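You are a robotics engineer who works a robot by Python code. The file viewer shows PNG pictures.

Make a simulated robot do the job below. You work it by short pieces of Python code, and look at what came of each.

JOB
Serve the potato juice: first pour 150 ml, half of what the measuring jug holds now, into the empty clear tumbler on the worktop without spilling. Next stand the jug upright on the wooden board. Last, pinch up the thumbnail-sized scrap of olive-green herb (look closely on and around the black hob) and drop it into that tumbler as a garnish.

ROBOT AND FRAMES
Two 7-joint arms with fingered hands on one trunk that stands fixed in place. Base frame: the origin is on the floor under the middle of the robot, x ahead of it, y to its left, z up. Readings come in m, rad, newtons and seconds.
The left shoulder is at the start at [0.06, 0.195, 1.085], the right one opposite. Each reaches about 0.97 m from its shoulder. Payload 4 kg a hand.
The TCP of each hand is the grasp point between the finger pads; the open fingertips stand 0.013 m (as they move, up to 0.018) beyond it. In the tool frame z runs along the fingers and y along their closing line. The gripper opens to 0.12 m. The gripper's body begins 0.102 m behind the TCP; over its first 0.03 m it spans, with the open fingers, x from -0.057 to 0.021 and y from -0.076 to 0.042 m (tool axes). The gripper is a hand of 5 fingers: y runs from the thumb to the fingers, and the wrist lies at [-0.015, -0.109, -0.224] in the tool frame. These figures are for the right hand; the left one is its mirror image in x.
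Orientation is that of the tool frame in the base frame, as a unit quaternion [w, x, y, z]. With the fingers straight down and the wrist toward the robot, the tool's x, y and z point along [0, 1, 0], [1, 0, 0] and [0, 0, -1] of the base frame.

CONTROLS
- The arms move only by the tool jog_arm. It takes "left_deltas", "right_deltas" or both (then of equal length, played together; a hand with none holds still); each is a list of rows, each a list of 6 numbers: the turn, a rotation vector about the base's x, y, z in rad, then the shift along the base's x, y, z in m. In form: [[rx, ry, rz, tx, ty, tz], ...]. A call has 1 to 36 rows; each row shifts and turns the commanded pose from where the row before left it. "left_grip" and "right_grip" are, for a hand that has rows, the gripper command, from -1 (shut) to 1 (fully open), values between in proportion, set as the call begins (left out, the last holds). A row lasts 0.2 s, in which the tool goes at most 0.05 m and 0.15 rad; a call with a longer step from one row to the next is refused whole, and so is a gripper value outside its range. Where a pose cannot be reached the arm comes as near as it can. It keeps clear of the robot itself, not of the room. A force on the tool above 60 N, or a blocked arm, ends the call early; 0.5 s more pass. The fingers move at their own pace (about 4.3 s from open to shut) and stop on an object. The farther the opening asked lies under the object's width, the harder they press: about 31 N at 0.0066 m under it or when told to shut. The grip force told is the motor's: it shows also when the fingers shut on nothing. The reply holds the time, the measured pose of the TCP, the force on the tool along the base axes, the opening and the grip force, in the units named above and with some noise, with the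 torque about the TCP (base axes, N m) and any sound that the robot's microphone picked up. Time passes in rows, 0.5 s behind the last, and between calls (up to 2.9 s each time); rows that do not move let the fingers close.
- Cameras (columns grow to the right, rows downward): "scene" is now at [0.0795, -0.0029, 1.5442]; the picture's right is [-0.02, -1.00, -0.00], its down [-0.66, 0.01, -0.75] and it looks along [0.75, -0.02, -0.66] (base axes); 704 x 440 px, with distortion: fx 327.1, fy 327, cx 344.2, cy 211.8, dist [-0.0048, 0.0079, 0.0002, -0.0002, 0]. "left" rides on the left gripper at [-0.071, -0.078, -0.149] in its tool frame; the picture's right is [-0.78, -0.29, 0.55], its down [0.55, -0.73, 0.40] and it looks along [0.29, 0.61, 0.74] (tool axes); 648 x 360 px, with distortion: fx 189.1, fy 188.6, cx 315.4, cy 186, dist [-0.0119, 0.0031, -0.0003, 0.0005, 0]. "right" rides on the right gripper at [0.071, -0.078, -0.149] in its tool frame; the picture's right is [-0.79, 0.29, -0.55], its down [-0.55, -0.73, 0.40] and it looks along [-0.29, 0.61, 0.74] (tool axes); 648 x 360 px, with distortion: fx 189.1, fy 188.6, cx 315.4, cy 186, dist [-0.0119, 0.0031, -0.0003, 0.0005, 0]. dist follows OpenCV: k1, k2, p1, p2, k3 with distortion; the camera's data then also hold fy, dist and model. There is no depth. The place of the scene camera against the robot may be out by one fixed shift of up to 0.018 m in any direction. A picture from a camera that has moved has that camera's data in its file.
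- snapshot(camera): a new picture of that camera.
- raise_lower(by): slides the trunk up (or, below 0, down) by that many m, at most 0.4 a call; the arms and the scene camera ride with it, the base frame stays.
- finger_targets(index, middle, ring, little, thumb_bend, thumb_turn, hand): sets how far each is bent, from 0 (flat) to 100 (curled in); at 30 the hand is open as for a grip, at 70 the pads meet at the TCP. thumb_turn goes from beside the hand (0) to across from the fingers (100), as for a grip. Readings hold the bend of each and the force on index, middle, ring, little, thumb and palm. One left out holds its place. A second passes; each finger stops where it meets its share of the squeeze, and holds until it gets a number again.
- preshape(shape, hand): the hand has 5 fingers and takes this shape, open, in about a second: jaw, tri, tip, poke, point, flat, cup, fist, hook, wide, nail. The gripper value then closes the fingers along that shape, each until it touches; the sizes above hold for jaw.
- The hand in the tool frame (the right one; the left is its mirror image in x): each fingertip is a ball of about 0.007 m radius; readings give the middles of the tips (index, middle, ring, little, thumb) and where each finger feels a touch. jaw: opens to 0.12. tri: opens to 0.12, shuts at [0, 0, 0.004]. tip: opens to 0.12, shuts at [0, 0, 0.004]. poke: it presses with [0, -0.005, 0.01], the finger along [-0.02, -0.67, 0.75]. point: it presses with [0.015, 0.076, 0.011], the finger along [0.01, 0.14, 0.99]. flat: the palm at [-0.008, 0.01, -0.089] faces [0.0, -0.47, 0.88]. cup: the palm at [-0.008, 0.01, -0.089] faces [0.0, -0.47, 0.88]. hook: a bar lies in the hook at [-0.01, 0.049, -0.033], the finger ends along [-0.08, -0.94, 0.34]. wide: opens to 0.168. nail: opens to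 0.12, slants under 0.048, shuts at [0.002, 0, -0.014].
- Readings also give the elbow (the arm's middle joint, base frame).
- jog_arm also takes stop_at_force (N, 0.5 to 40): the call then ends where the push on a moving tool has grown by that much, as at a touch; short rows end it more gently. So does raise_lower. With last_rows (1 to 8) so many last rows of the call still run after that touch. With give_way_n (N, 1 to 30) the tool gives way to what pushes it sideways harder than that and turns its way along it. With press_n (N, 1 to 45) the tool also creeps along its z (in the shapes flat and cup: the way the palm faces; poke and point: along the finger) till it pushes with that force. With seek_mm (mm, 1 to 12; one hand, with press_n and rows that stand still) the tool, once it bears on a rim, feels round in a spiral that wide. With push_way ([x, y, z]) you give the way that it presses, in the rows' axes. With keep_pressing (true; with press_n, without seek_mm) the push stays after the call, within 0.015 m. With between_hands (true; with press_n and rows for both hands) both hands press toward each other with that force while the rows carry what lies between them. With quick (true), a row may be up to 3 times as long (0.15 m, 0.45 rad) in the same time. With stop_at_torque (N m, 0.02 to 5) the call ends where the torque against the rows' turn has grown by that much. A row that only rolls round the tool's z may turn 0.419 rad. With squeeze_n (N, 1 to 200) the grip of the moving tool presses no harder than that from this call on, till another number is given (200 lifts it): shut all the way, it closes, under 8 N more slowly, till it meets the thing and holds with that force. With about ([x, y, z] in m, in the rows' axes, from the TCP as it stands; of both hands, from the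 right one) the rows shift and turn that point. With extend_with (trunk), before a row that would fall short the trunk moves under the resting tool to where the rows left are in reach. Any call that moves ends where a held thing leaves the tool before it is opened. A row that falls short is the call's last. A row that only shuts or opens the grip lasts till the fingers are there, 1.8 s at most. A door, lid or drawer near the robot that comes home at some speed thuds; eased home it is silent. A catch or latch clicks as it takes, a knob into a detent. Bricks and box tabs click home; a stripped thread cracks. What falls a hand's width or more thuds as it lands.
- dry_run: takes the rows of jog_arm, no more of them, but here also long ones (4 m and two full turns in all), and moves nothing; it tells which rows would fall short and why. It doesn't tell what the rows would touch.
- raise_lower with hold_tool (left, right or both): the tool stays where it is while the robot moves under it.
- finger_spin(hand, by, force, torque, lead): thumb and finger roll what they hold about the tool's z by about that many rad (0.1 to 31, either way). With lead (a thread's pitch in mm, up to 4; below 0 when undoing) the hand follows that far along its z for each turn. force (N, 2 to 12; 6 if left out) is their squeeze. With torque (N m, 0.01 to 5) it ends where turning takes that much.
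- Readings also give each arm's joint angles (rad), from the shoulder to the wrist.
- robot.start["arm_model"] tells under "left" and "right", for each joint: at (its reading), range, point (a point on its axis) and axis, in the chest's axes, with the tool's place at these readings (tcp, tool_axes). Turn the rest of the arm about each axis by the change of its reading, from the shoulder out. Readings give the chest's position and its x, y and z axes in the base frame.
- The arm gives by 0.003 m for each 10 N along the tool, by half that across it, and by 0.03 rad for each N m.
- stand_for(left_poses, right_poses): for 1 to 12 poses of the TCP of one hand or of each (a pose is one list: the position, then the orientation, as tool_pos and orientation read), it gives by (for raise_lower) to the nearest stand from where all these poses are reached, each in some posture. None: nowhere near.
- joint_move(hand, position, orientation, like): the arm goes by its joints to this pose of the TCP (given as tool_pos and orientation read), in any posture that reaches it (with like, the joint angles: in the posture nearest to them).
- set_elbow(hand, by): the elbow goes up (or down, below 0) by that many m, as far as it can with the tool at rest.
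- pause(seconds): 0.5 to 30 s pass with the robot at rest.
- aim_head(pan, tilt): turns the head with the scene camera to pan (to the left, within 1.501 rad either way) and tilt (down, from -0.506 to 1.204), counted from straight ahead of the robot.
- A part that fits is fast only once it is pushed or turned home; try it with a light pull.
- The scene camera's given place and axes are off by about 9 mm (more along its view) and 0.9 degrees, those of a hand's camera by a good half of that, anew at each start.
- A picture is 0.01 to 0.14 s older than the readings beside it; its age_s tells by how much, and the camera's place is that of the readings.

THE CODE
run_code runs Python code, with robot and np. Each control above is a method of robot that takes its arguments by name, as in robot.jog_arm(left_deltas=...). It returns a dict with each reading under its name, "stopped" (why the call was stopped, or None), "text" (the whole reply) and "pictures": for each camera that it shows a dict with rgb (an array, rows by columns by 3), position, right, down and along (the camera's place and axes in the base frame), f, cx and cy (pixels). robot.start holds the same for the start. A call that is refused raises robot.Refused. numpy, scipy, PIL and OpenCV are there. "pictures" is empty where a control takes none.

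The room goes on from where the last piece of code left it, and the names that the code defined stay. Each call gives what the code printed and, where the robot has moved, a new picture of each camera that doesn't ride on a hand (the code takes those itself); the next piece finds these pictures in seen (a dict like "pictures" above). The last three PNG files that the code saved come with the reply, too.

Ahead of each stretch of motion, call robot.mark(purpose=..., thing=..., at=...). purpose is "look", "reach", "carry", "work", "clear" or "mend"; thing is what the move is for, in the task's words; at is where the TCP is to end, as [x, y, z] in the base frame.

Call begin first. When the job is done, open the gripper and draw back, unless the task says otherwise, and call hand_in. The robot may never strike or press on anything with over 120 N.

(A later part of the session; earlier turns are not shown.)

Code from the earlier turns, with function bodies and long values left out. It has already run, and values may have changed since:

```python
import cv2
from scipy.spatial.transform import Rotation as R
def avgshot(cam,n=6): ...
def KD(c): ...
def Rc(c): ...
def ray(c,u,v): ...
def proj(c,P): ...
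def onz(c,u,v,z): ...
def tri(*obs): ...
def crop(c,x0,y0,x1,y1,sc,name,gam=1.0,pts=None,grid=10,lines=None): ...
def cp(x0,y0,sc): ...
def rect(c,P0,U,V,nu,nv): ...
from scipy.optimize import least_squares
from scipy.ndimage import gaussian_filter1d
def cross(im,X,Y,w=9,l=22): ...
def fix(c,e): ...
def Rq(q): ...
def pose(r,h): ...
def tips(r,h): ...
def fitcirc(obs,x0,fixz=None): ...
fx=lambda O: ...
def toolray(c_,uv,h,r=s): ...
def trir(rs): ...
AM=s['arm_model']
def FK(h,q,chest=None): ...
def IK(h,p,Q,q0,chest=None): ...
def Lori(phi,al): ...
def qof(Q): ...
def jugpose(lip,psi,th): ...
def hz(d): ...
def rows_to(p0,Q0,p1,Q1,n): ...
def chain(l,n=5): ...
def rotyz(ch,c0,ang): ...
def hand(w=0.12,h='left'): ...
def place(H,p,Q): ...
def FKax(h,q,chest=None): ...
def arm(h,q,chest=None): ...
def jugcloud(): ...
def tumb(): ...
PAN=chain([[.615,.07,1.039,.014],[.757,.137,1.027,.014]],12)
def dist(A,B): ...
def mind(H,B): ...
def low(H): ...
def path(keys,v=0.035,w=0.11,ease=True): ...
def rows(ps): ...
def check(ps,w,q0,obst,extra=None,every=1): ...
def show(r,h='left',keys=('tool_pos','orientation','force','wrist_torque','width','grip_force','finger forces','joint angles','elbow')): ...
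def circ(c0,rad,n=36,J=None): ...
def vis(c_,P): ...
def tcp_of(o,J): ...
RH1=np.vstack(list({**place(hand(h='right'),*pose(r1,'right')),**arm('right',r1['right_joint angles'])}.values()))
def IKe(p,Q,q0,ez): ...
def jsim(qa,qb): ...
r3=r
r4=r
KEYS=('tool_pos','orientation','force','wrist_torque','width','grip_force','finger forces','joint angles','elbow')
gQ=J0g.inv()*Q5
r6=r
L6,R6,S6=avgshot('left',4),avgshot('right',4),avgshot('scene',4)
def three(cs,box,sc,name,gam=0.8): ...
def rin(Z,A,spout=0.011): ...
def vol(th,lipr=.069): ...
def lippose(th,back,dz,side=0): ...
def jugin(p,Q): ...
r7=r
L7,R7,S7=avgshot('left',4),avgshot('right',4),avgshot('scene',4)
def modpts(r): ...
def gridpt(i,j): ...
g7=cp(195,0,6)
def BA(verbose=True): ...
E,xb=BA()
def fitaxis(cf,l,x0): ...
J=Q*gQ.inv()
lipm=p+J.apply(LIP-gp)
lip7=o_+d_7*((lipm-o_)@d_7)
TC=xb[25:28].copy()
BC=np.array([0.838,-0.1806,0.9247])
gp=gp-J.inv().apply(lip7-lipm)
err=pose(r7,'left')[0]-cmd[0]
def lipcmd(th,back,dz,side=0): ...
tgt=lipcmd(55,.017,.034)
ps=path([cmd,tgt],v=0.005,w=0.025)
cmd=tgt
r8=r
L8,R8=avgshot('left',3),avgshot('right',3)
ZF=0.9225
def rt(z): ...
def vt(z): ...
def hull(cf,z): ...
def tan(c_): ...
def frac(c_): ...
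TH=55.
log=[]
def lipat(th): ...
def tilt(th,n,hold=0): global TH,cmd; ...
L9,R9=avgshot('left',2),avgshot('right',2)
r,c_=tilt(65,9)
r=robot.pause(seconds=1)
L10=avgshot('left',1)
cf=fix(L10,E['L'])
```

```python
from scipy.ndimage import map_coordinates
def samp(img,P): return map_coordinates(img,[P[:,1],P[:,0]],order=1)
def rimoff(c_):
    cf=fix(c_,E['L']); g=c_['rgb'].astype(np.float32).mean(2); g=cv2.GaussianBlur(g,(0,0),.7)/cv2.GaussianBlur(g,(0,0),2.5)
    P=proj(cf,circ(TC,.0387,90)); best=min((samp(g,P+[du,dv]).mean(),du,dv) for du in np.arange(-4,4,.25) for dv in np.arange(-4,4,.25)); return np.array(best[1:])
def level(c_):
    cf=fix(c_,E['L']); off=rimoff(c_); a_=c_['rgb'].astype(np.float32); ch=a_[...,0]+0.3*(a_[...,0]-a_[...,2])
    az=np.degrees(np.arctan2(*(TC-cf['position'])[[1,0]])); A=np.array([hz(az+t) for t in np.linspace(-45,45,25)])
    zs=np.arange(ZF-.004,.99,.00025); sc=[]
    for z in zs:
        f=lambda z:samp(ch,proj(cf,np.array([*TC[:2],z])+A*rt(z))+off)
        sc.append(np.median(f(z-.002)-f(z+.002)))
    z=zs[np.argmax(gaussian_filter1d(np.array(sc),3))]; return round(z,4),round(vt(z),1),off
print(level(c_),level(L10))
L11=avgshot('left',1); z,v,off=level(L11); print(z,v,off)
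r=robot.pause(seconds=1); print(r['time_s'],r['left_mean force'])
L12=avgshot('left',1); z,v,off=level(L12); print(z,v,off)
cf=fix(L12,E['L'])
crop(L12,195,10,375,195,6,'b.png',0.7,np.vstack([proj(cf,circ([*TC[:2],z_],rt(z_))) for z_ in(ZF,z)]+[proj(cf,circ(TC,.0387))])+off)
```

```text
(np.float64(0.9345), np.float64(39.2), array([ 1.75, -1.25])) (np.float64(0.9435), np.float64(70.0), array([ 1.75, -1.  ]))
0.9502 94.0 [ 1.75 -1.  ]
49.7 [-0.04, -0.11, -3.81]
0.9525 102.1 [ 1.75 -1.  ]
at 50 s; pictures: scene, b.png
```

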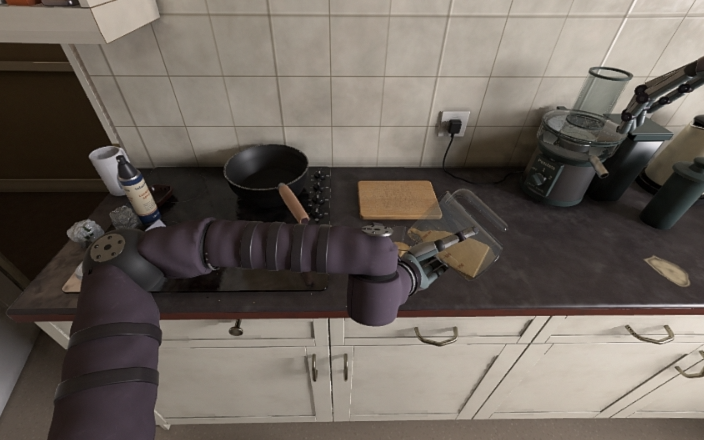

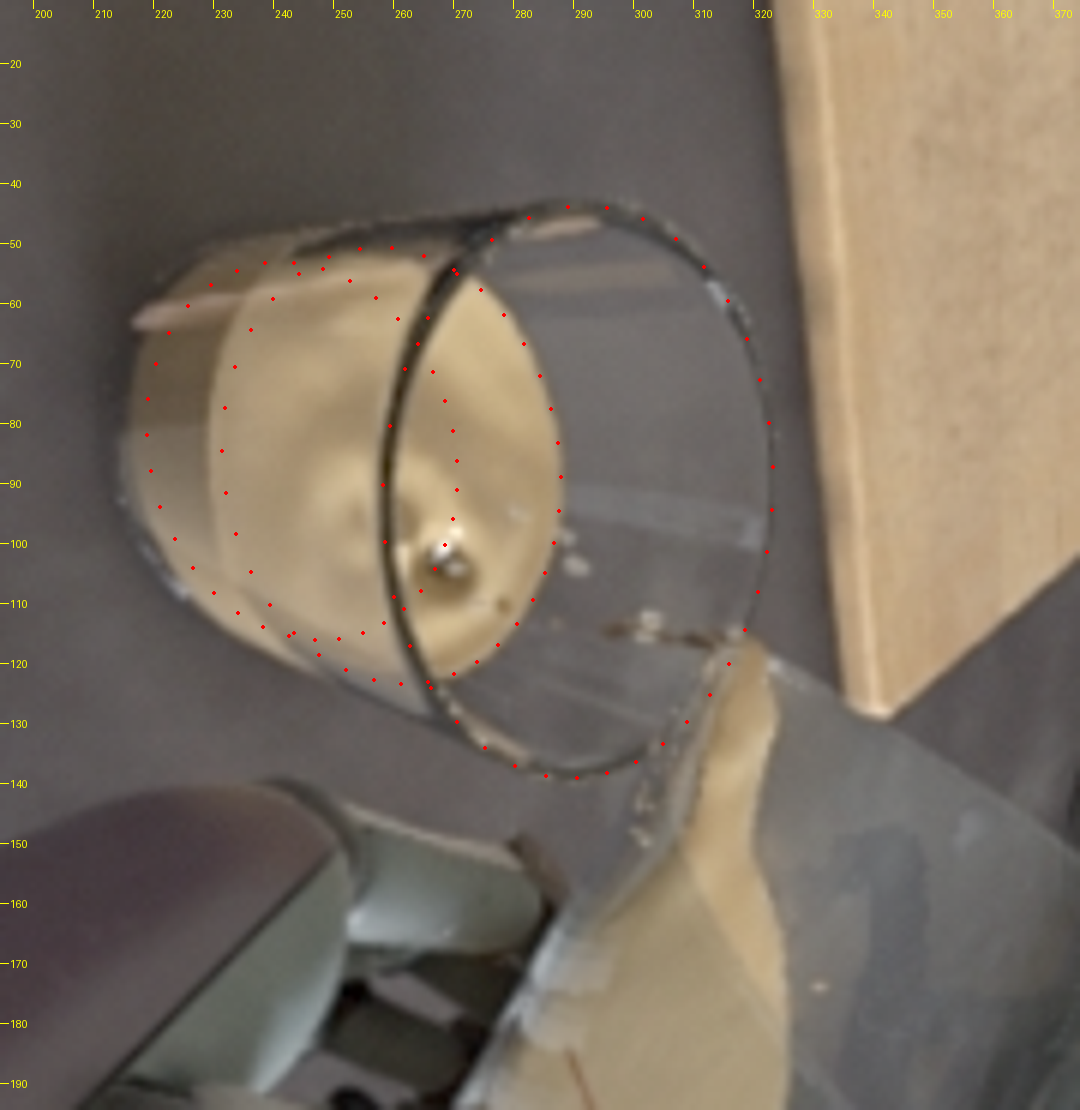

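```python
g9=cp(195,10,6); g8=cp(195,30,6)
def fa(c_,g,l,x0):
    off=rimoff(c_); return fitaxis(fix(c_,E['L']),[np.array(g(*p))-off for p in l],x0),off
print('surf12',fa(L12,g9,[(210,450),(215,380),(235,310),(222,530),(563,470),(553,400),(530,340),(490,290),(558,535),(535,600),(500,645),(450,678)],[.95,.034]))
print('surf10',fa(L10,g9,[(182,440),(190,365),(215,310),(195,525),(230,595),(527,460),(515,385),(470,310),(518,545),(490,605),(440,655),(385,665)],[.95,.034]))
print('floor9',fa(L9,g9,[(133,480),(140,415),(150,560),(440,530),(430,470),(400,410),(435,600),(420,635)],[.92,.03]))
print('floor8',fa(L8,g8,[(121,400),(124,335),(135,470),(432,470),(420,380),(375,310),(425,545)],[.92,.03]))
print('floor7',fa(L7,g7,[(85,650),(100,590),(200,535),(290,560),(350,625),(378,700),(372,770),(150,800),(100,730)],[.92,.03]))
print('rim12',fa(L12,g9,[(388,490),(405,365),(455,260),(575,207),(680,250),(745,345),(770,450),(755,580),(650,748),(570,772),(480,742),(410,640)],[1.0,.038]))
```

```text
surf12 ((array([0.9512, 0.0357]), np.float64(0.0004738365717180712)), array([ 1.75, -1.  ]))
surf10 ((array([0.9412, 0.0348]), np.float64(0.0006798790573209048)), array([ 1.75, -1.  ]))
floor9 ((array([0.9229, 0.0326]), np.float64(0.000538683205407662)), array([0., 0.]))
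floor8 ((array([0.9233, 0.0335]), np.float64(0.0013155802821021134)), array([ 1.25, -1.  ]))
floor7 ((array([0.9214, 0.032 ]), np.float64(0.000763134285281919)), array([0.75, 0.25]))
rim12 ((array([1.0017, 0.0384]), np.float64(0.0005388088560881831)), array([ 1.75, -1.  ]))
at 50 s; pictures: none, as the robot has not moved
```

```python
def go(tgt,n,hold=0,**k):
    global cmd
    r=robot.jog_arm(left_deltas=rows_to(*cmd,*tgt,n)+[[0.]*6]*hold,**k); cmd=tgt; return r
A_=lipcmd(68.4,.010,.028); B_=lipcmd(56,.011,.042); C_=lipcmd(44,.014,.056)
for P_ in(A_,B_,C_): print(mind(place(hand(.112),*P_),tumb()))
r=go(A_,4); print(r['time_s'],r['stopped'])
hist=[]
for i in range(9):
    sn=robot.snapshot(camera='left'); c_=sn['pictures']['left']; z,v,off=level(c_); hist.append(c_); print(sn.get('time_s'),z,v)
    if v>=142: break
r=robot.jog_arm(left_deltas=rows_to(*A_,*B_,3)+rows_to(*B_,*C_,5)); cmd=C_; show(r,keys=KEYS)
r=robot.pause(seconds=6); show(r,keys=KEYS); r13=r
L13,R13=avgshot('left',3),avgshot('right',3); z,v,off=level(L13); print(z,v,off)
cf=fix(L13,E['L'])
three(hist[-3:],(195,10,345,200),3,'a.png')
crop(L13,180,30,360,215,6,'b.png',0.7,np.vstack([proj(cf,circ([*TC[:2],z_],rt(z_))) for z_ in(ZF,z)]+[proj(cf,circ(TC,.0387))])+off)
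```

```text
index:12
middle:13
middle:5
54.8 None
None 0.9565 116.8
None 0.9582 123.3
None 0.9602 130.8
None 0.961 133.6
None 0.9615 135.5
None 0.9622 138.3
None 0.963 141.2
None 0.9637 144.0
t 61.1 stopped None
tool_pos [0.5301, -0.2413, 1.0534]; orientation [0.419, 0.165, 0.698, -0.557]; force [-0.1, 0.4, -3.5]; wrist_torque [0.05, -0.05, -0.02]; width 0.1074; grip_force 23.7; finger forces [16.9, 7.2, 2.6, 0.1, 23.5, 0.1]; joint angles [0.194, 1.11, 1.241, 2.039, 0.756, -1.044, 0.48]; elbow [0.3814, 0.2705, 1.2114]
{'left_touch': [[-0.0094, 0.0596, -0.0272], [0.011, 0.0556, 0.0038], [0.0278, 0.0557, 0.0023], None, [-0.002, -0.0507, -0.0259]], "left joints allow a turn about the tool's z of": [6.109, -3.142], 'chest position': [0.0018, -0.0019, 1.0842]}
t 67.1 stopped None
tool_pos [0.53, -0.2413, 1.0536]; orientation [0.419, 0.164, 0.697, -0.558]; force [-0.1, -0.4, -3.2]; wrist_torque [0.0, 0.0, -0.02]; width 0.1074; grip_force 24.0; finger forces [17.1, 7.1, 2.8, 0.0, 23.9, 0.0]; joint angles [0.192, 1.11, 1.239, 2.04, 0.754, -1.044, 0.48]; elbow [0.3814, 0.2705, 1.2114]
{'left_mean force': [0.03, 0.01, -3.28], 'left_touch': [[-0.0093, 0.0599, -0.0266], [0.0109, 0.056, 0.0049], [0.0279, 0.0564, 0.0011], None, [-0.0019, -0.0503, -0.0263]], 'chest position': [0.0018, -0.0019, 1.0842]}
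0.9635 143.1 [0.   0.25]
at 67 s; pictures: scene, a.png, b.png
```

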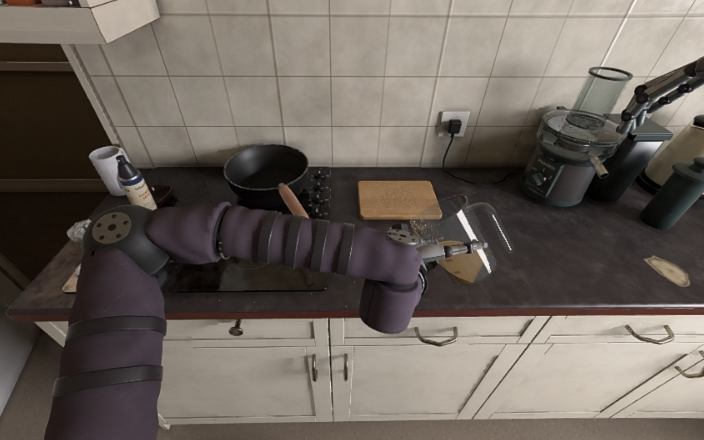

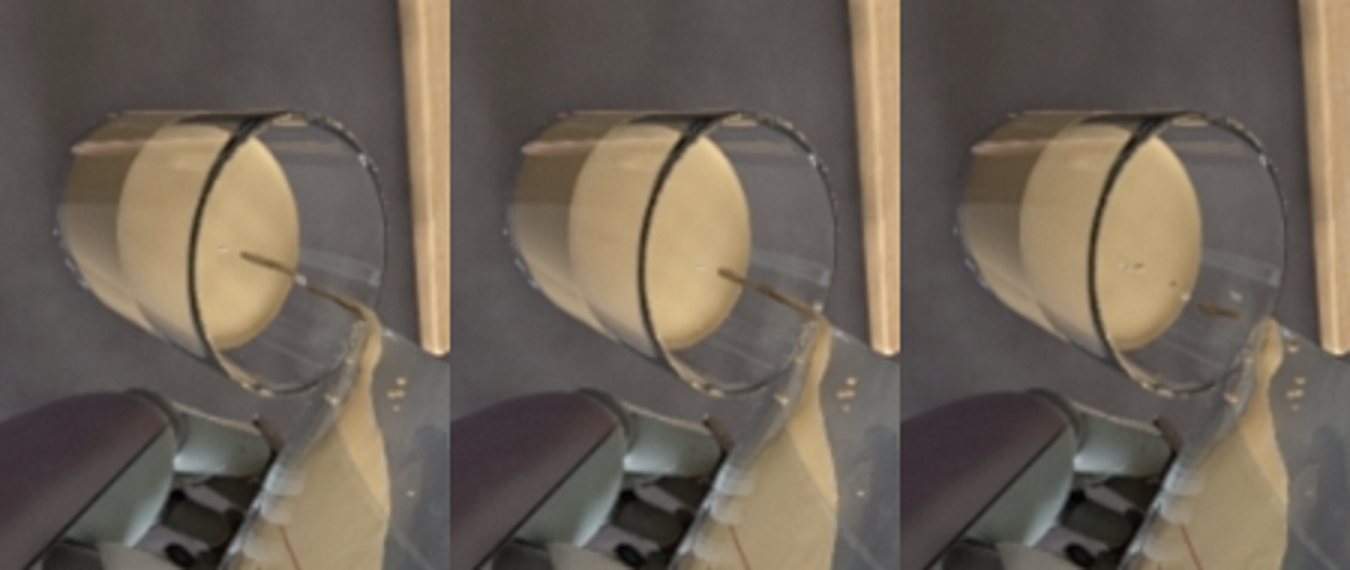

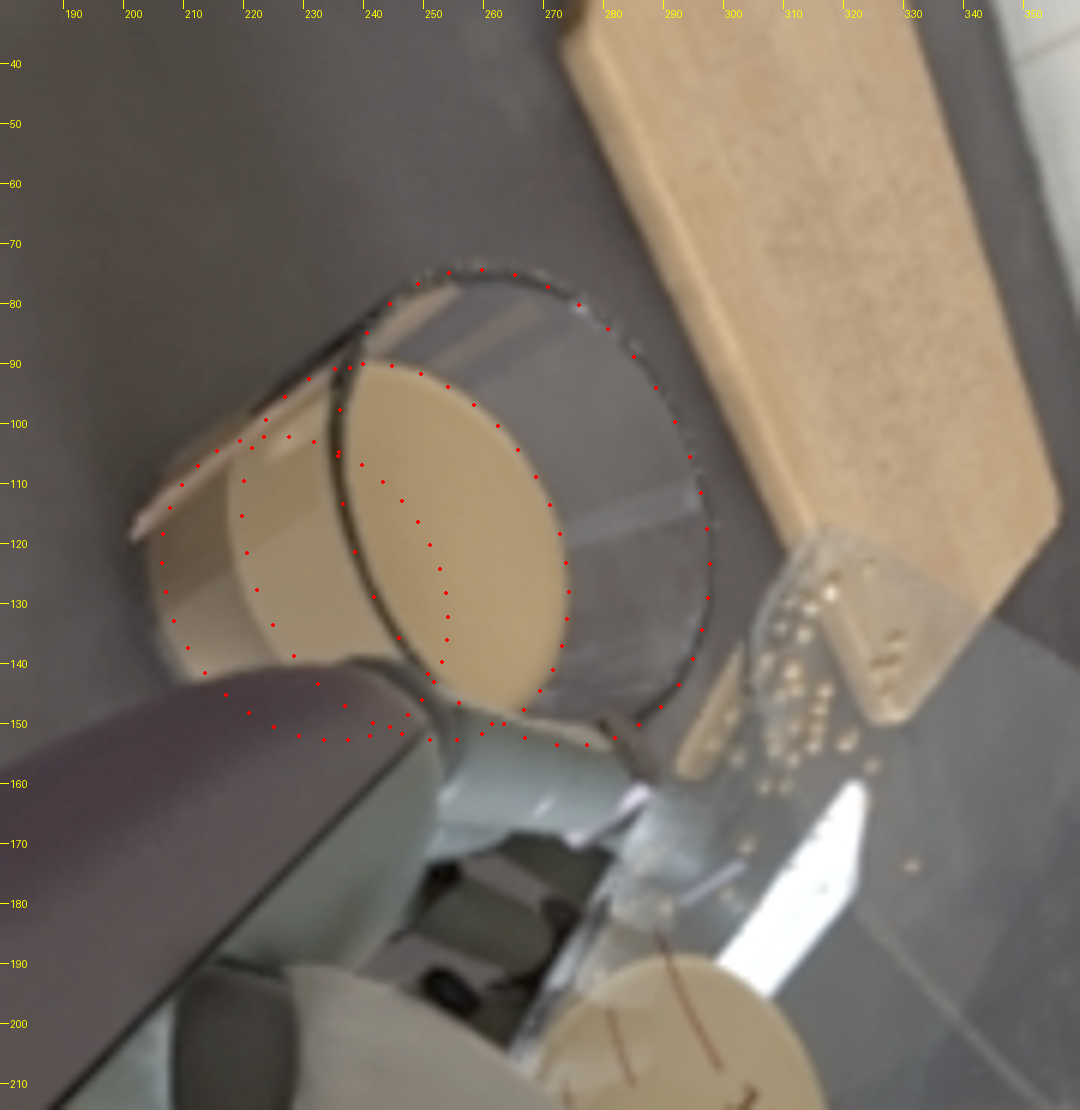

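```python
S13=avgshot('scene',4)
crop(L7,225,105,455,325,5,'a.png',0.8)
crop(L13,225,105,455,325,5,'b.png',0.8)
three([R7,R13],(145,90,245,205),7,'c.png')
```

```text
at 67 s; pictures: a.png, b.png, c.png
```

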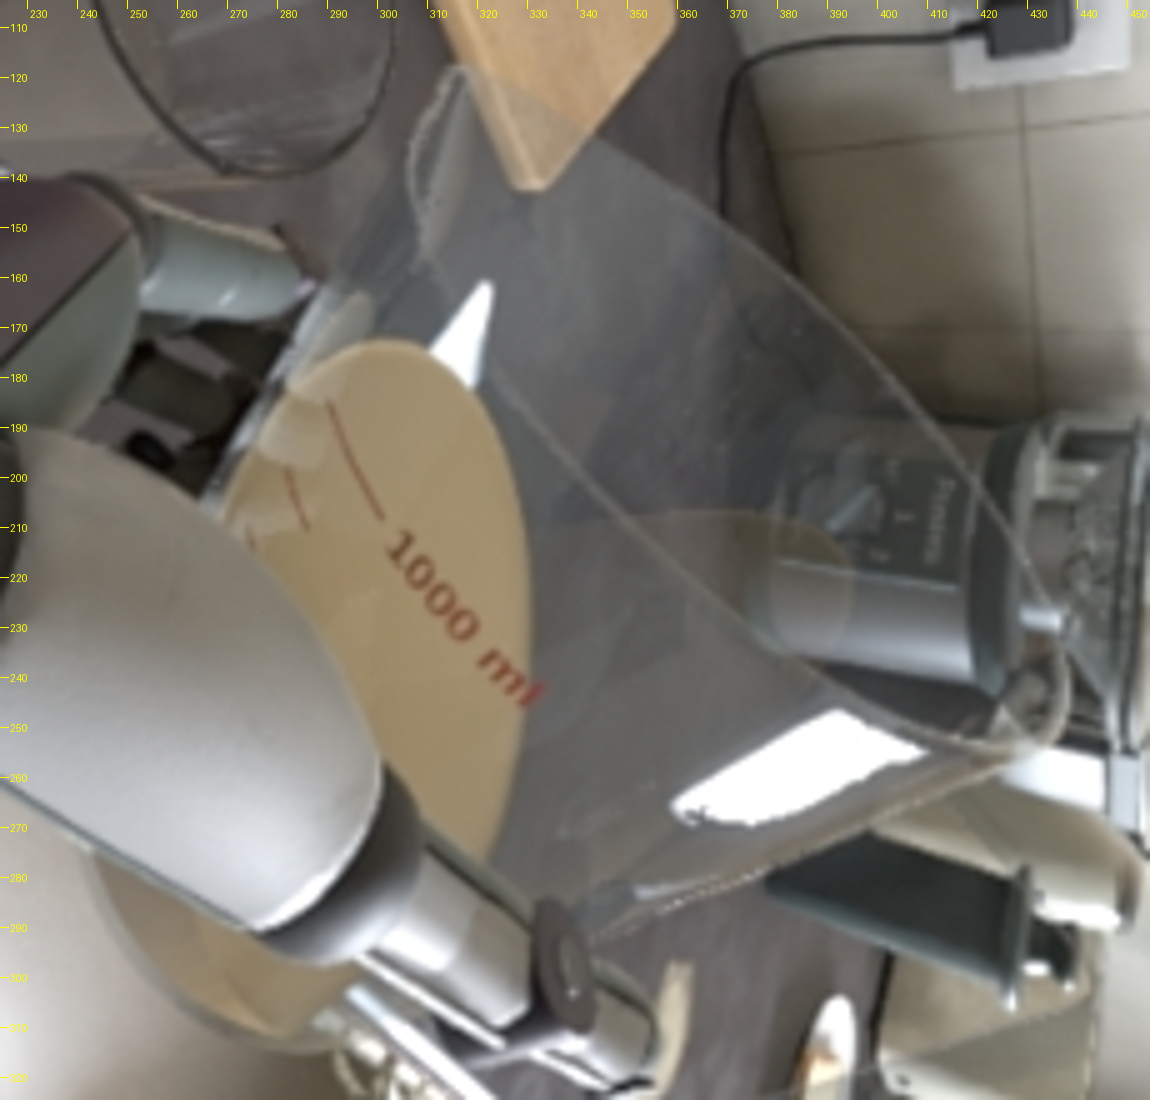

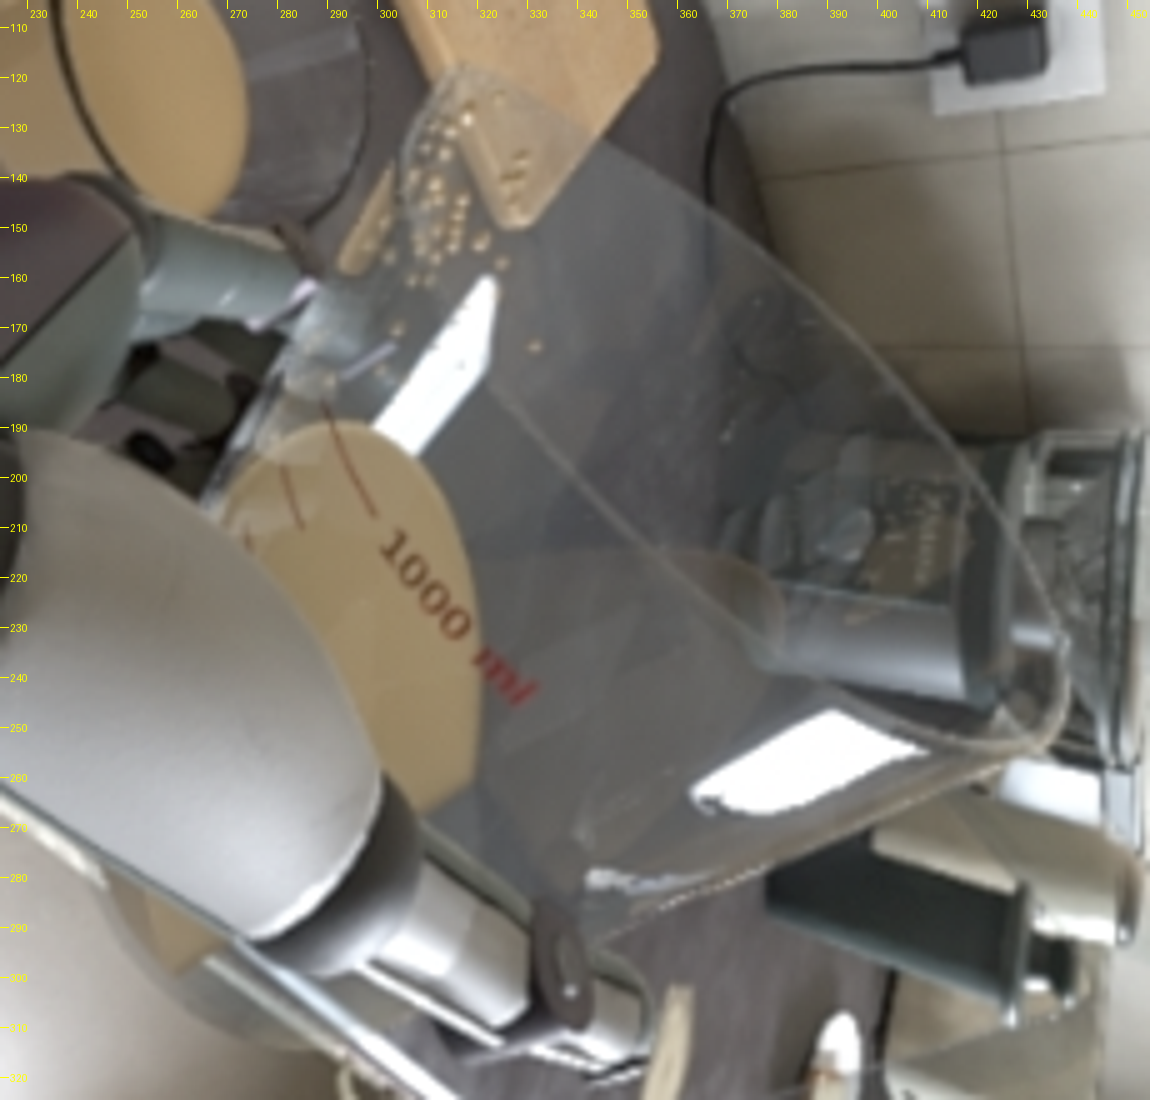

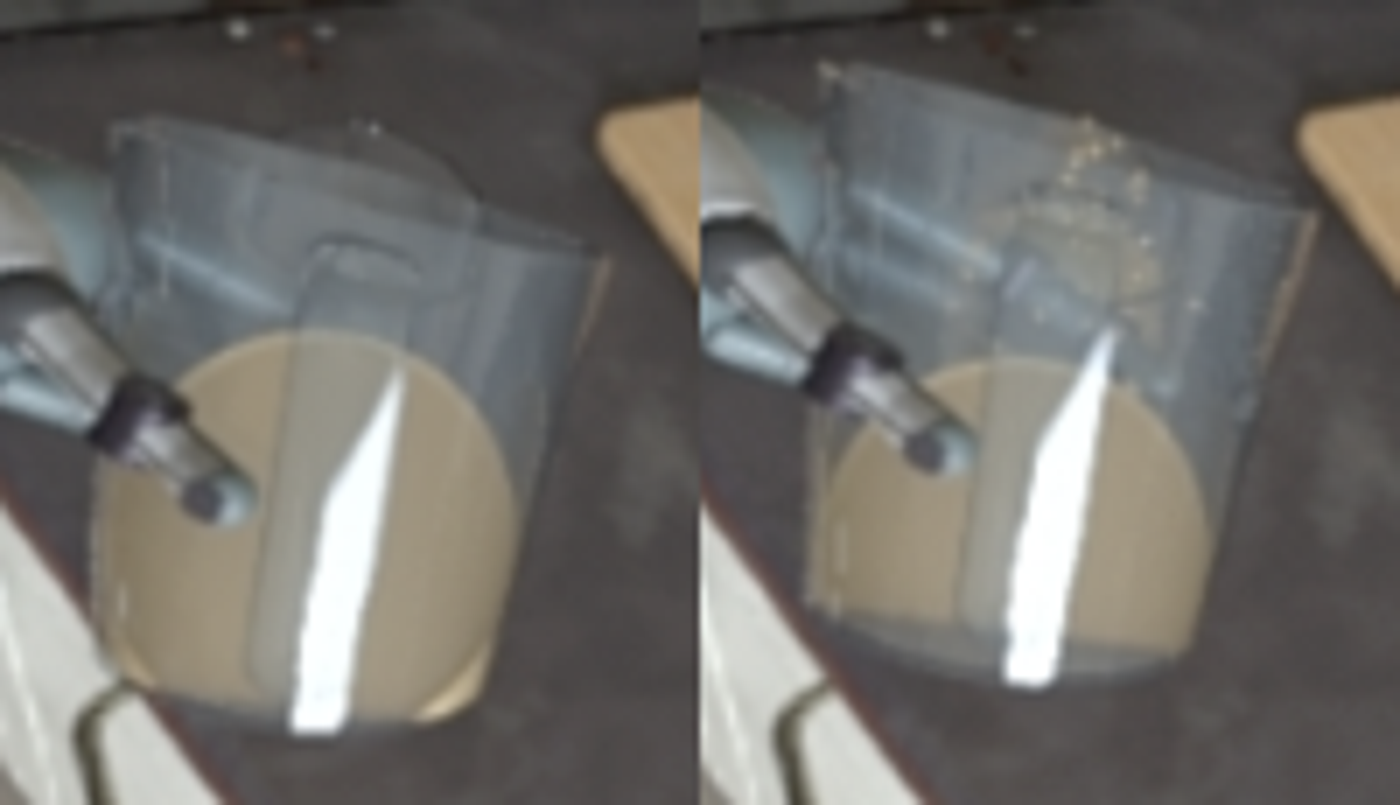

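```python
h5=cp(225,105,5); ra=cp(145,90,7); rb=lambda X,Y:ra(X-700,Y); h6=cp(230,100,4)
O={'rim':[(L7,r7,[h5(*p) for p in[(500,380),(560,450),(640,533),(760,640),(860,710),(940,742),(1000,749),(1066,690),(1050,600),(1000,510),(930,420),(850,335),(780,265),(700,203)]])],
'floor':[(L7,r7,[h5(*p) for p in[(107,865),(135,930),(185,987),(240,1023)]]),(L13,r13,[h5(*p) for p in[(111,875),(150,948),(175,972),(472,778)]])],
'wall':[(L7,r7,0,'L',[h5(*p) for p in[(250,455),(290,385),(330,352),(385,339),(430,349),(480,400),(515,480),(531,580),(530,670),(518,770),(492,855)]]),
        (R7,r7,0,'R',[ra(*p) for p in[(180,380),(250,337),(330,329),(420,355),(490,430),(515,520),(498,610),(100,540)]]),
        (L13,r13,1,'L',[h5(*p) for p in[(240,478),(280,437),(340,420),(385,431),(430,470),(462,540),(479,630),(480,710),(472,778)]]),
        (R13,r13,1,'R',[rb(*p) for p in[(920,378),(1010,356),(1110,378),(1180,450),(1207,540),(1195,640),(828,530)]]),
        (L6,r6,2,'L',[h6(*p) for p in[(170,437),(230,424),(300,440),(360,487),(415,560),(448,635),(455,690)]])],
'chord':[(L13,r13,1,[h5(*p) for p in[(472,778),(420,812),(205,956),(175,972)]])]}
def jpose(x,r):
    p,Q=pose(r,'left'); J=Q*gQ.inv(); o=p-J.apply(gp); return o+J.apply(x[:3]+[0,0,.003]),J*R.from_rotvec([x[3],x[4],0])
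def jres(x):
    r0,r1_,H=x[5:8]; lv=x[8:11]; out=list(x[:3]/.004)+list(x[3:5]/.04)+[(r1_-.0585)/.001]+list(x[11:13]/1.0)
    def loc(c_,k,r,uv):
        o,J=jpose(x,r); a_,d=ray(fix(c_,E[k]),*(np.array(uv)+(x[11:13] if k=='R' else 0))); return a_,d,J.inv().apply(a_-o),J.inv().apply(d)
    for key,z,rad in(('rim',H,r1_+.001),('floor',0,r0)):
        for c_,r,l in O[key]:
            for uv in l:
                _,_,a_,d=loc(c_,'L',r,uv); P=a_+d*(z-a_[2])/d[2]; out.append((np.hypot(*P[:2])-rad)/(.002 if key=='rim' else .0008))
    for c_,r,i,k,l in O['wall']:
        for uv in l:
            A,D,a_,d=loc(c_,k,r,uv); P=a_+d*(lv[i]-A[2])/D[2]; out.append((np.hypot(*P[:2])-(r0+(r1_-r0)*P[2]/H))/.001)
    for c_,r,i,l in O['chord']:
        for uv in l:
            A,D,a_,d=loc(c_,'L',r,uv); P=a_+d*(lv[i]-A[2])/D[2]; out.append(P[2]/.0008)
    return out
o_=least_squares(jres,np.r_[np.zeros(5),.0475,.0585,.138,1.035,1.02,1.005,0,0],x_scale=.01); xj=o_.x; print(xj,2*o_.cost,len(o_.fun))
def jvol(x,r,lv):
    o,J=jpose(x,r); u=J.inv().apply([0,0,1]); zs=(np.arange(400)+.5)/400*x[7]; rr=x[5]+(x[6]-x[5])*zs/x[7]
    t=np.clip((lv-o[2]-u[2]*zs)/max(np.hypot(*u[:2]),1e-4)/rr,-1,1); return (rr**2*(np.pi/2+np.arcsin(t)+t*np.sqrt(1-t*t))).sum()*x[7]/400*1e6
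print([round(jvol(xj,r,xj[8+i]),1) for i,r in enumerate((r7,r13,r6))])
g13=cp(180,30,6)
print(fa(L13,g13,[(228,500),(232,550),(255,610),(285,658),(250,420),(370,360),(440,380),(500,428),(545,495),(568,580),(560,655),(525,708)],[.96,.035]))
```

```text
[ 0.0023  0.0002 -0.0017  0.0196 -0.0156  0.0481  0.0572  0.1412  1.0282  1.017   0.999   1.3838  0.0466] 66.6207417561833 76
[np.float64(308.8), np.float64(167.2), np.float64(286.8)]
((array([0.9619, 0.0361]), np.float64(0.000344402542408953)), array([0.  , 0.25]))
at 67 s; pictures: none, as the robot has not moved
```

```python
A2=lipcmd(69.4,.011,.028); M2=lipcmd(63,.011,.034); C2=lipcmd(44,.016,.064)
robot.mark(purpose='work',thing='pour potato juice into the tumbler',at=list(map(float,A2[0])))
r=robot.jog_arm(left_deltas=rows_to(*C_,*B_,6)+rows_to(*B_,*M2,4)+rows_to(*M2,*A2,7)); cmd=A2; print(r['time_s'],r['stopped'])
hist=[]
for i in range(5):
    c_=robot.snapshot(camera='left')['pictures']['left']; z,v,off=level(c_); hist.append(c_); print(z,v,off)
    if v>=151.5: break
r=robot.jog_arm(left_deltas=rows_to(*A2,*B_,3)+rows_to(*B_,*C2,5)); cmd=C2; print(r['time_s'],r['stopped'])
r=robot.pause(seconds=5); show(r,keys=KEYS); r14=r
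L14,R14=avgshot('left',3),avgshot('right',3); z,v,off=level(L14); print(z,v,off)
three(hist[-3:],(195,10,345,200),3,'a.png')
crop(L14,180,30,360,215,6,'b.png',0.7)
crop(L14,225,105,455,325,5,'c.png',0.8)
```

```text
71.0 None
0.9642 145.9 [0.75 2.  ]
0.9657 151.7 [0.5  1.25]
74.3 None
t 79.3 stopped None
tool_pos [0.5278, -0.2437, 1.0644]; orientation [0.417, 0.163, 0.698, -0.559]; force [-0.4, -0.4, -2.7]; wrist_torque [0.03, -0.02, 0.04]; width 0.1071; grip_force 24.1; finger forces [17.5, 7.2, 2.8, 0.0, 24.7, 0.0]; joint angles [0.185, 1.098, 1.253, 2.033, 0.782, -1.049, 0.473]; elbow [0.3809, 0.2689, 1.2177]
{'left_mean force': [0.02, 0.06, -3.05], 'left_touch': [[-0.0081, 0.06, -0.0272], [0.0112, 0.0566, 0.0059], [0.0272, 0.0562, 0.0019], None, [-0.0031, -0.05, -0.0258]], 'chest position': [0.0025, -0.0016, 1.0846]}
0.965 148.8 [1.5  0.75]
at 79 s; pictures: scene, a.png, b.png, c.png
```

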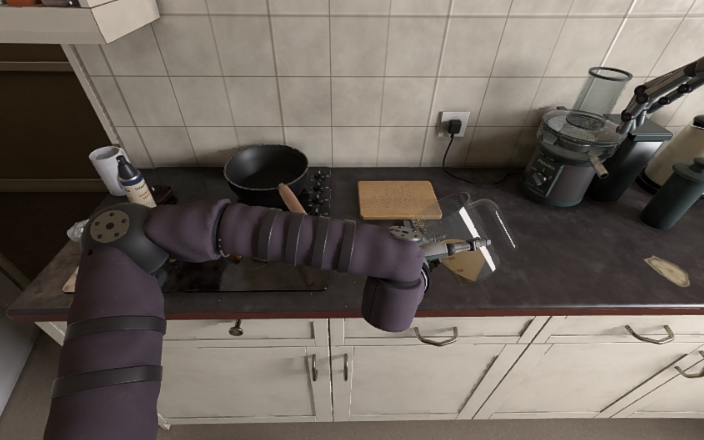

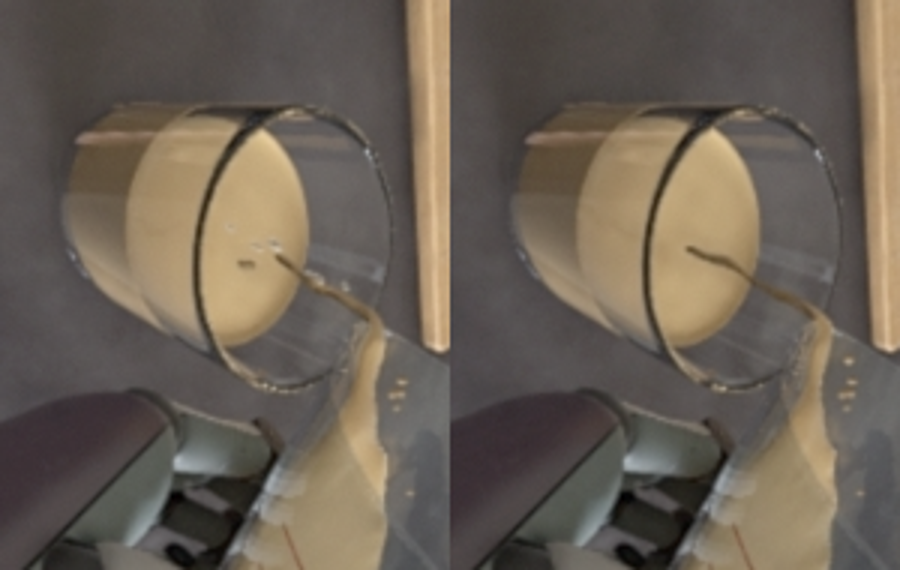

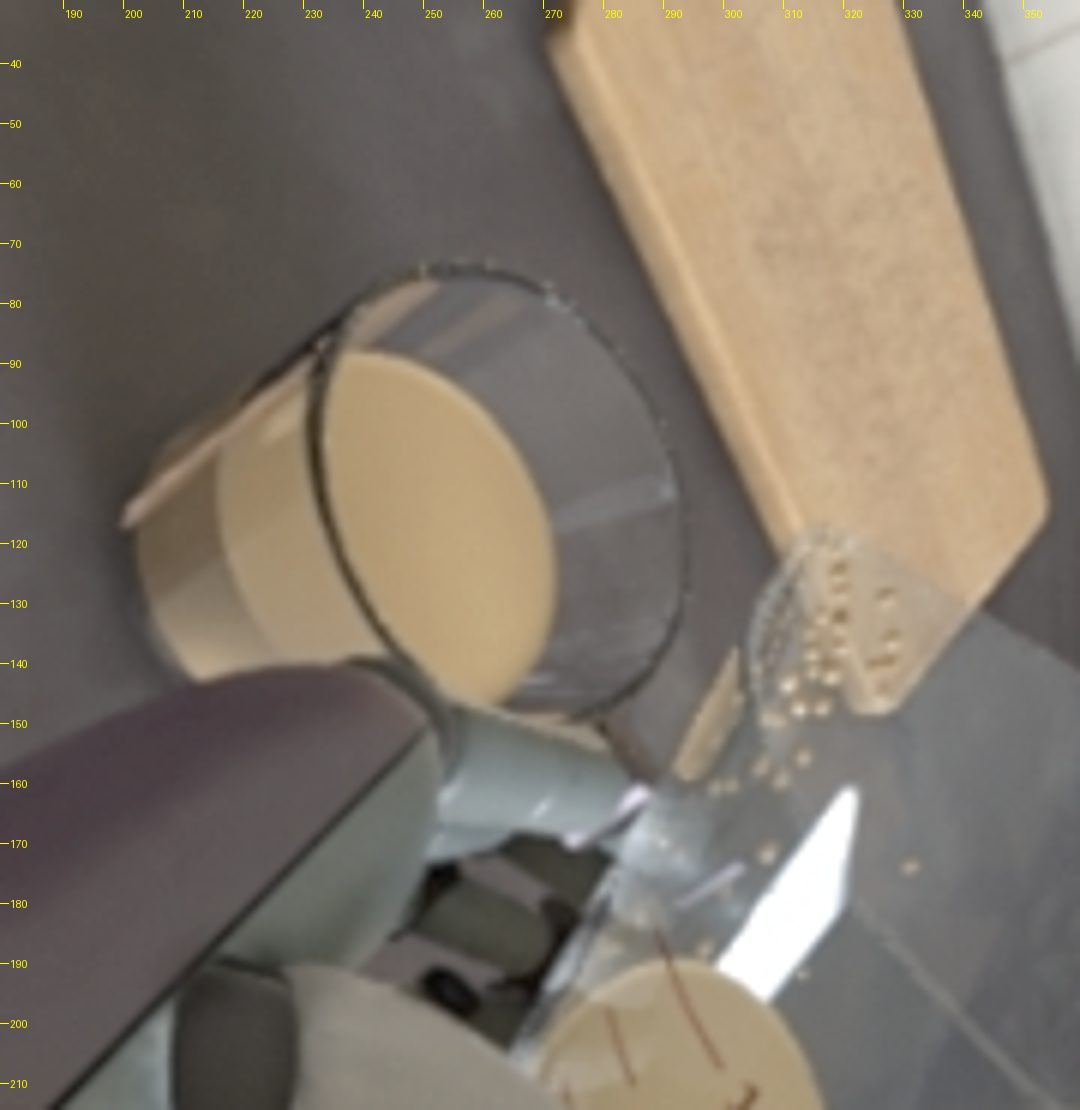

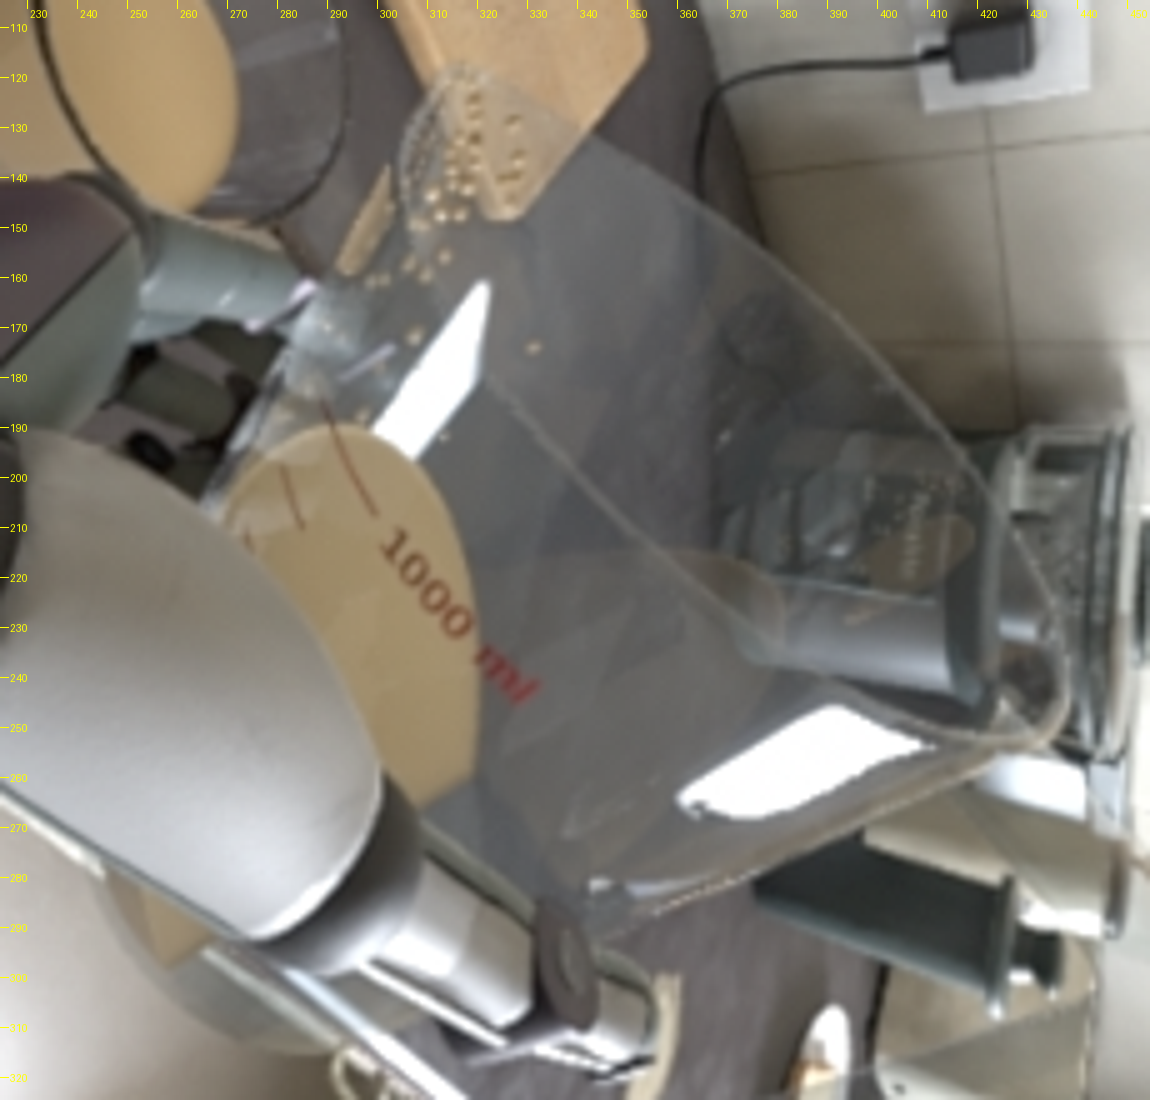

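```python
def IK(h,p,Q,q0,chest=None):
    lo,hi=np.array(AM[h]['range']).T
    def res(q):
        t,M,_=FK(h,q,chest); return np.r_[(t-p-[0,0,.004])*100,(M*Q.inv()).as_rotvec()*30,(q-q0)*0.1]
    o=least_squares(res,np.clip(q0,lo+.03,hi-.03),bounds=(lo+.02,hi-.02)); return o.x,np.linalg.norm(o.fun[:6])
for ra_,rb_ in((r3,r4),(r6,r7),(r7,r8)):
    q=np.array(ra_['left_joint angles'])
    for p,Q in path([pose(ra_,'left'),pose(rb_,'left')]): q,e=IK('left',p,Q,q)
    print(q.round(2),rb_['left_joint angles'])
def check(ps,w,q0,obst,extra=None,every=1):
    q=np.array(q0)
    for i,(p,Q) in enumerate(ps):
        q,e=IK('left',p,Q,q)
        if i%every and i!=len(ps)-1: continue
        H={**place(hand(w),p,Q),**arm('left',q)}
        if extra: H.update(extra(p,Q))
        print(i,p.round(3),' '.join(f"{k}={mind(H,B)}" for k,B in obst.items()),'low',low(H),f"e{e:.1f}",q.round(1),FK('left',q)[2][3].round(2))
    return q
Jz=lambda d:R.from_euler('z',d,degrees=True)
for PS2,dc in((56,[0.0,0,0]),(62,[0.005,0.02,0])):
    k1=tcp_of(np.array([.585,-.275,1.025]),Jz(58)); k2=tcp_of(BC+dc+[-.04,-.02,.075],Jz(PS2)); k3=tcp_of(BC+dc+[0,0,.025],Jz(PS2))
    ps=path([cmd,k1,k2,k3],v=0.022,w=0.085); print(PS2,len(ps))
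    check(ps+[tcp_of(BC+dc,Jz(PS2))],.112,r14['left_joint angles'],{'tumb':tumb(),'pan':PAN,'right':RH1},jugin,3)
    print(robot.dry_run(left_deltas=rows(ps))['text'])
```

```text
[-0.31  1.38  0.89  1.24  0.62 -0.78 -0.25] [-0.312, 1.374, 0.888, 1.253, 0.611, -0.789, -0.241]
[ 0.17  1.14  1.24  2.03  0.75 -1.07  0.49] [0.166, 1.138, 1.237, 2.04, 0.74, -1.072, 0.508]
[ 0.25  1.19  1.28  2.04  0.73 -0.99  0.59] [0.246, 1.182, 1.279, 2.053, 0.719, -0.995, 0.602]
56 26
0 [ 0.528 -0.244  1.062] tumb=middle:8 pan=fore:208 right=wrist:197 low jug:69 e0.0 [ 0.2  1.1  1.3  2.   0.8 -1.   0.5] [0.38 0.27 1.22]
3 [ 0.532 -0.259  1.073] tumb=ring:25 pan=fore:223 right=wrist:177 low jug:79 e0.0 [ 0.1  1.1  1.2  2.   0.8 -1.1  0.3] [0.38 0.24 1.24]
6 [ 0.549 -0.271  1.085] tumb=little:35 pan=palm:239 right=jug:158 low jug:95 e0.0 [-0.   1.   1.1  1.9  0.9 -1.2  0.1] [0.37 0.21 1.26]
9 [ 0.573 -0.276  1.092] tumb=little:48 pan=palm:235 right=jug:153 low jug:109 e0.0 [-0.1  1.   1.1  1.8  0.9 -1.2 -0. ] [0.36 0.18 1.27]
12 [ 0.607 -0.273  1.092] tumb=jug:43 pan=palm:223 right=jug:160 low jug:114 e0.0 [-0.2  1.   1.   1.7  0.8 -1.2 -0.2] [0.36 0.18 1.27]
15 [ 0.67  -0.253  1.087] tumb=jug:44 pan=palm:199 right=jug:192 low jug:110 e0.0 [-0.1  1.   1.   1.6  0.8 -1.  -0.2] [0.37 0.19 1.26]
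18 [ 0.741 -0.226  1.079] tumb=palm:71 pan=fore:154 right=jug:247 low jug:101 e0.0 [-0.   1.1  1.   1.4  0.8 -0.9 -0.4] [0.38 0.2  1.24]
21 [ 0.799 -0.201  1.067] tumb=wrist:77 pan=fore:112 right=upper:269 low jug:89 e0.0 [-0.   1.2  0.9  1.2  0.8 -0.7 -0.5] [0.39 0.2  1.21]
24 [ 0.834 -0.184  1.024] tumb=wrist:52 pan=fore:64 right=upper:269 low jug:46 e0.0 [ 0.   1.2  0.9  1.1  0.8 -0.6 -0.5] [0.4  0.2  1.18]
26 [ 0.838 -0.182  0.992] tumb=wrist:29 pan=fore:40 right=upper:269 low jug:14 e0.0 [ 0.   1.3  0.9  1.1  0.7 -0.6 -0.4] [0.41 0.2  1.16]
every row is in reach
left fingertips at the last pose, as now bent (base frame): [[0.892, -0.153, 1.02], [0.886, -0.148, 1.004], [0.882, -0.14, 0.99], [0.872, -0.122, 0.984], [0.786, -0.218, 1.016]]
62 26
0 [ 0.528 -0.244  1.062] tumb=middle:8 pan=fore:208 right=wrist:197 low jug:69 e0.0 [ 0.2  1.1  1.3  2.   0.8 -1.   0.5] [0.38 0.27 1.22]
3 [ 0.532 -0.26   1.073] tumb=ring:25 pan=fore:223 right=wrist:176 low jug:79 e0.0 [ 0.1  1.1  1.2  2.   0.8 -1.1  0.3] [0.38 0.24 1.24]
6 [ 0.55  -0.272  1.086] tumb=little:35 pan=palm:240 right=jug:157 low jug:95 e0.0 [-0.1  1.   1.1  1.8  0.9 -1.2  0.1] [0.37 0.21 1.26]
9 [ 0.575 -0.276  1.092] tumb=little:49 pan=palm:234 right=jug:153 low jug:110 e0.0 [-0.1  1.   1.   1.8  0.9 -1.2 -0.1] [0.36 0.18 1.27]
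12 [ 0.611 -0.271  1.092] tumb=jug:42 pan=palm:222 right=jug:162 low jug:114 e0.0 [-0.2  1.   1.   1.7  0.8 -1.2 -0.2] [0.36 0.18 1.27]
15 [ 0.674 -0.245  1.087] tumb=jug:40 pan=palm:193 right=jug:198 low jug:110 e0.0 [-0.1  1.   1.   1.6  0.8 -1.1 -0.2] [0.37 0.19 1.26]
18 [ 0.745 -0.211  1.079] tumb=palm:71 pan=fore:158 right=jug:259 low jug:102 e0.0 [-0.   1.1  1.   1.4  0.8 -0.9 -0.3] [0.38 0.2  1.24]
21 [ 0.803 -0.182  1.067] tumb=wrist:76 pan=fore:118 right=upper:269 low jug:89 e0.0 [-0.   1.1  0.9  1.2  0.8 -0.8 -0.4] [0.39 0.2  1.22]
24 [ 0.839 -0.164  1.024] tumb=wrist:51 pan=fore:69 right=upper:269 low jug:46 e0.0 [-0.   1.2  0.9  1.1  0.8 -0.7 -0.4] [0.4  0.2  1.19]
26 [ 0.843 -0.162  0.992] tumb=wrist:27 pan=fore:45 right=upper:269 low jug:14 e0.0 [ 0.   1.3  0.9  1.1  0.7 -0.7 -0.4] [0.4  0.2  1.17]
every row is in reach
left fingertips at the last pose, as now bent (base frame): [[0.893, -0.127, 1.02], [0.888, -0.124, 1.004], [0.883, -0.116, 0.99], [0.871, -0.099, 0.984], [0.795, -0.203, 1.016]]
at 79 s; pictures: scene
```

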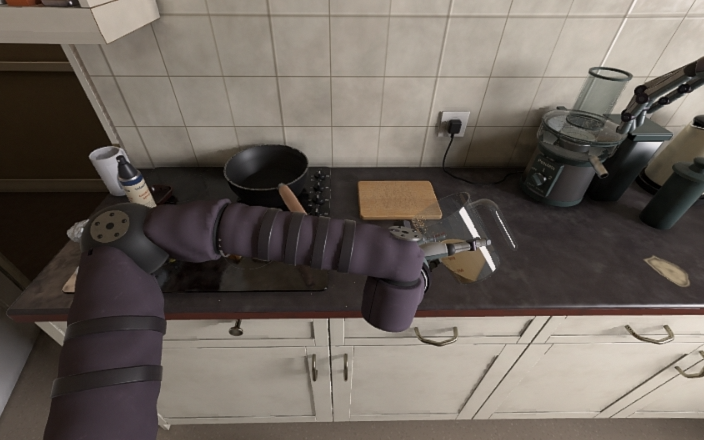

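```python
Jc=R.from_rotvec(-0.7*np.array([xj[3],xj[4],0])); PL=BC+[0.004,0.005,0]; JP=Jz(56)*Jc
k1=tcp_of(np.array([.585,-.278,1.025]),Jz(58)); k2=tcp_of(PL+[-.04,-.02,.075],JP); k3=tcp_of(PL+[0,0,.022],JP)
ps=path([cmd,k1,k2,k3],v=0.021,w=0.08)
robot.mark(purpose='carry',thing='measuring jug',at=list(map(float,tcp_of(PL,JP)[0])))
r=robot.jog_arm(left_deltas=rows(ps)); cmd=k3; show(r,keys=KEYS); r15=r
L15,R15,S15=avgshot('left',2),avgshot('right',2),avgshot('scene',2)
check([cmd,tcp_of(PL,JP)],.112,r['left_joint angles'],{'tumb':tumb(),'pan':PAN},jugin)
crop(L15,0,0,648,360,2,'a.png',0.7,grid=50)
crop(R15,60,0,360,220,4,'b.png',0.7,grid=20)
```

```text
t 85.3 stopped None
tool_pos [0.8401, -0.1749, 1.0117]; orientation [0.496, 0.391, 0.728, -0.269]; force [0.1, -0.2, -3.4]; wrist_torque [0.0, -0.01, 0.0]; width 0.1068; grip_force 23.7; finger forces [16.1, 7.1, 3.2, 0.1, 25.3, 0.0]; joint angles [0.023, 1.255, 0.897, 1.096, 0.74, -0.593, -0.442]; elbow [0.4013, 0.2024, 1.1777]
{'left_touch': [[-0.0081, 0.0603, -0.0261], [0.0116, 0.0556, 0.0053], [0.027, 0.0558, 0.0023], None, [-0.0025, -0.05, -0.0262]], "left joints allow a turn about the tool's z of": [2.094, -1.222], 'chest position': [0.0021, -0.0014, 1.0847]}
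0 [ 0.841 -0.176  1.014] tumb=wrist:49 pan=fore:51 low jug:36 e0.0 [ 0.   1.3  0.9  1.1  0.8 -0.6 -0.5] [0.4  0.2  1.17]
1 [ 0.841 -0.176  0.992] tumb=wrist:32 pan=fore:34 low jug:14 e0.0 [ 0.   1.3  0.9  1.1  0.7 -0.6 -0.4] [0.41 0.2  1.16]
at 85 s; pictures: scene, a.png, b.png
```

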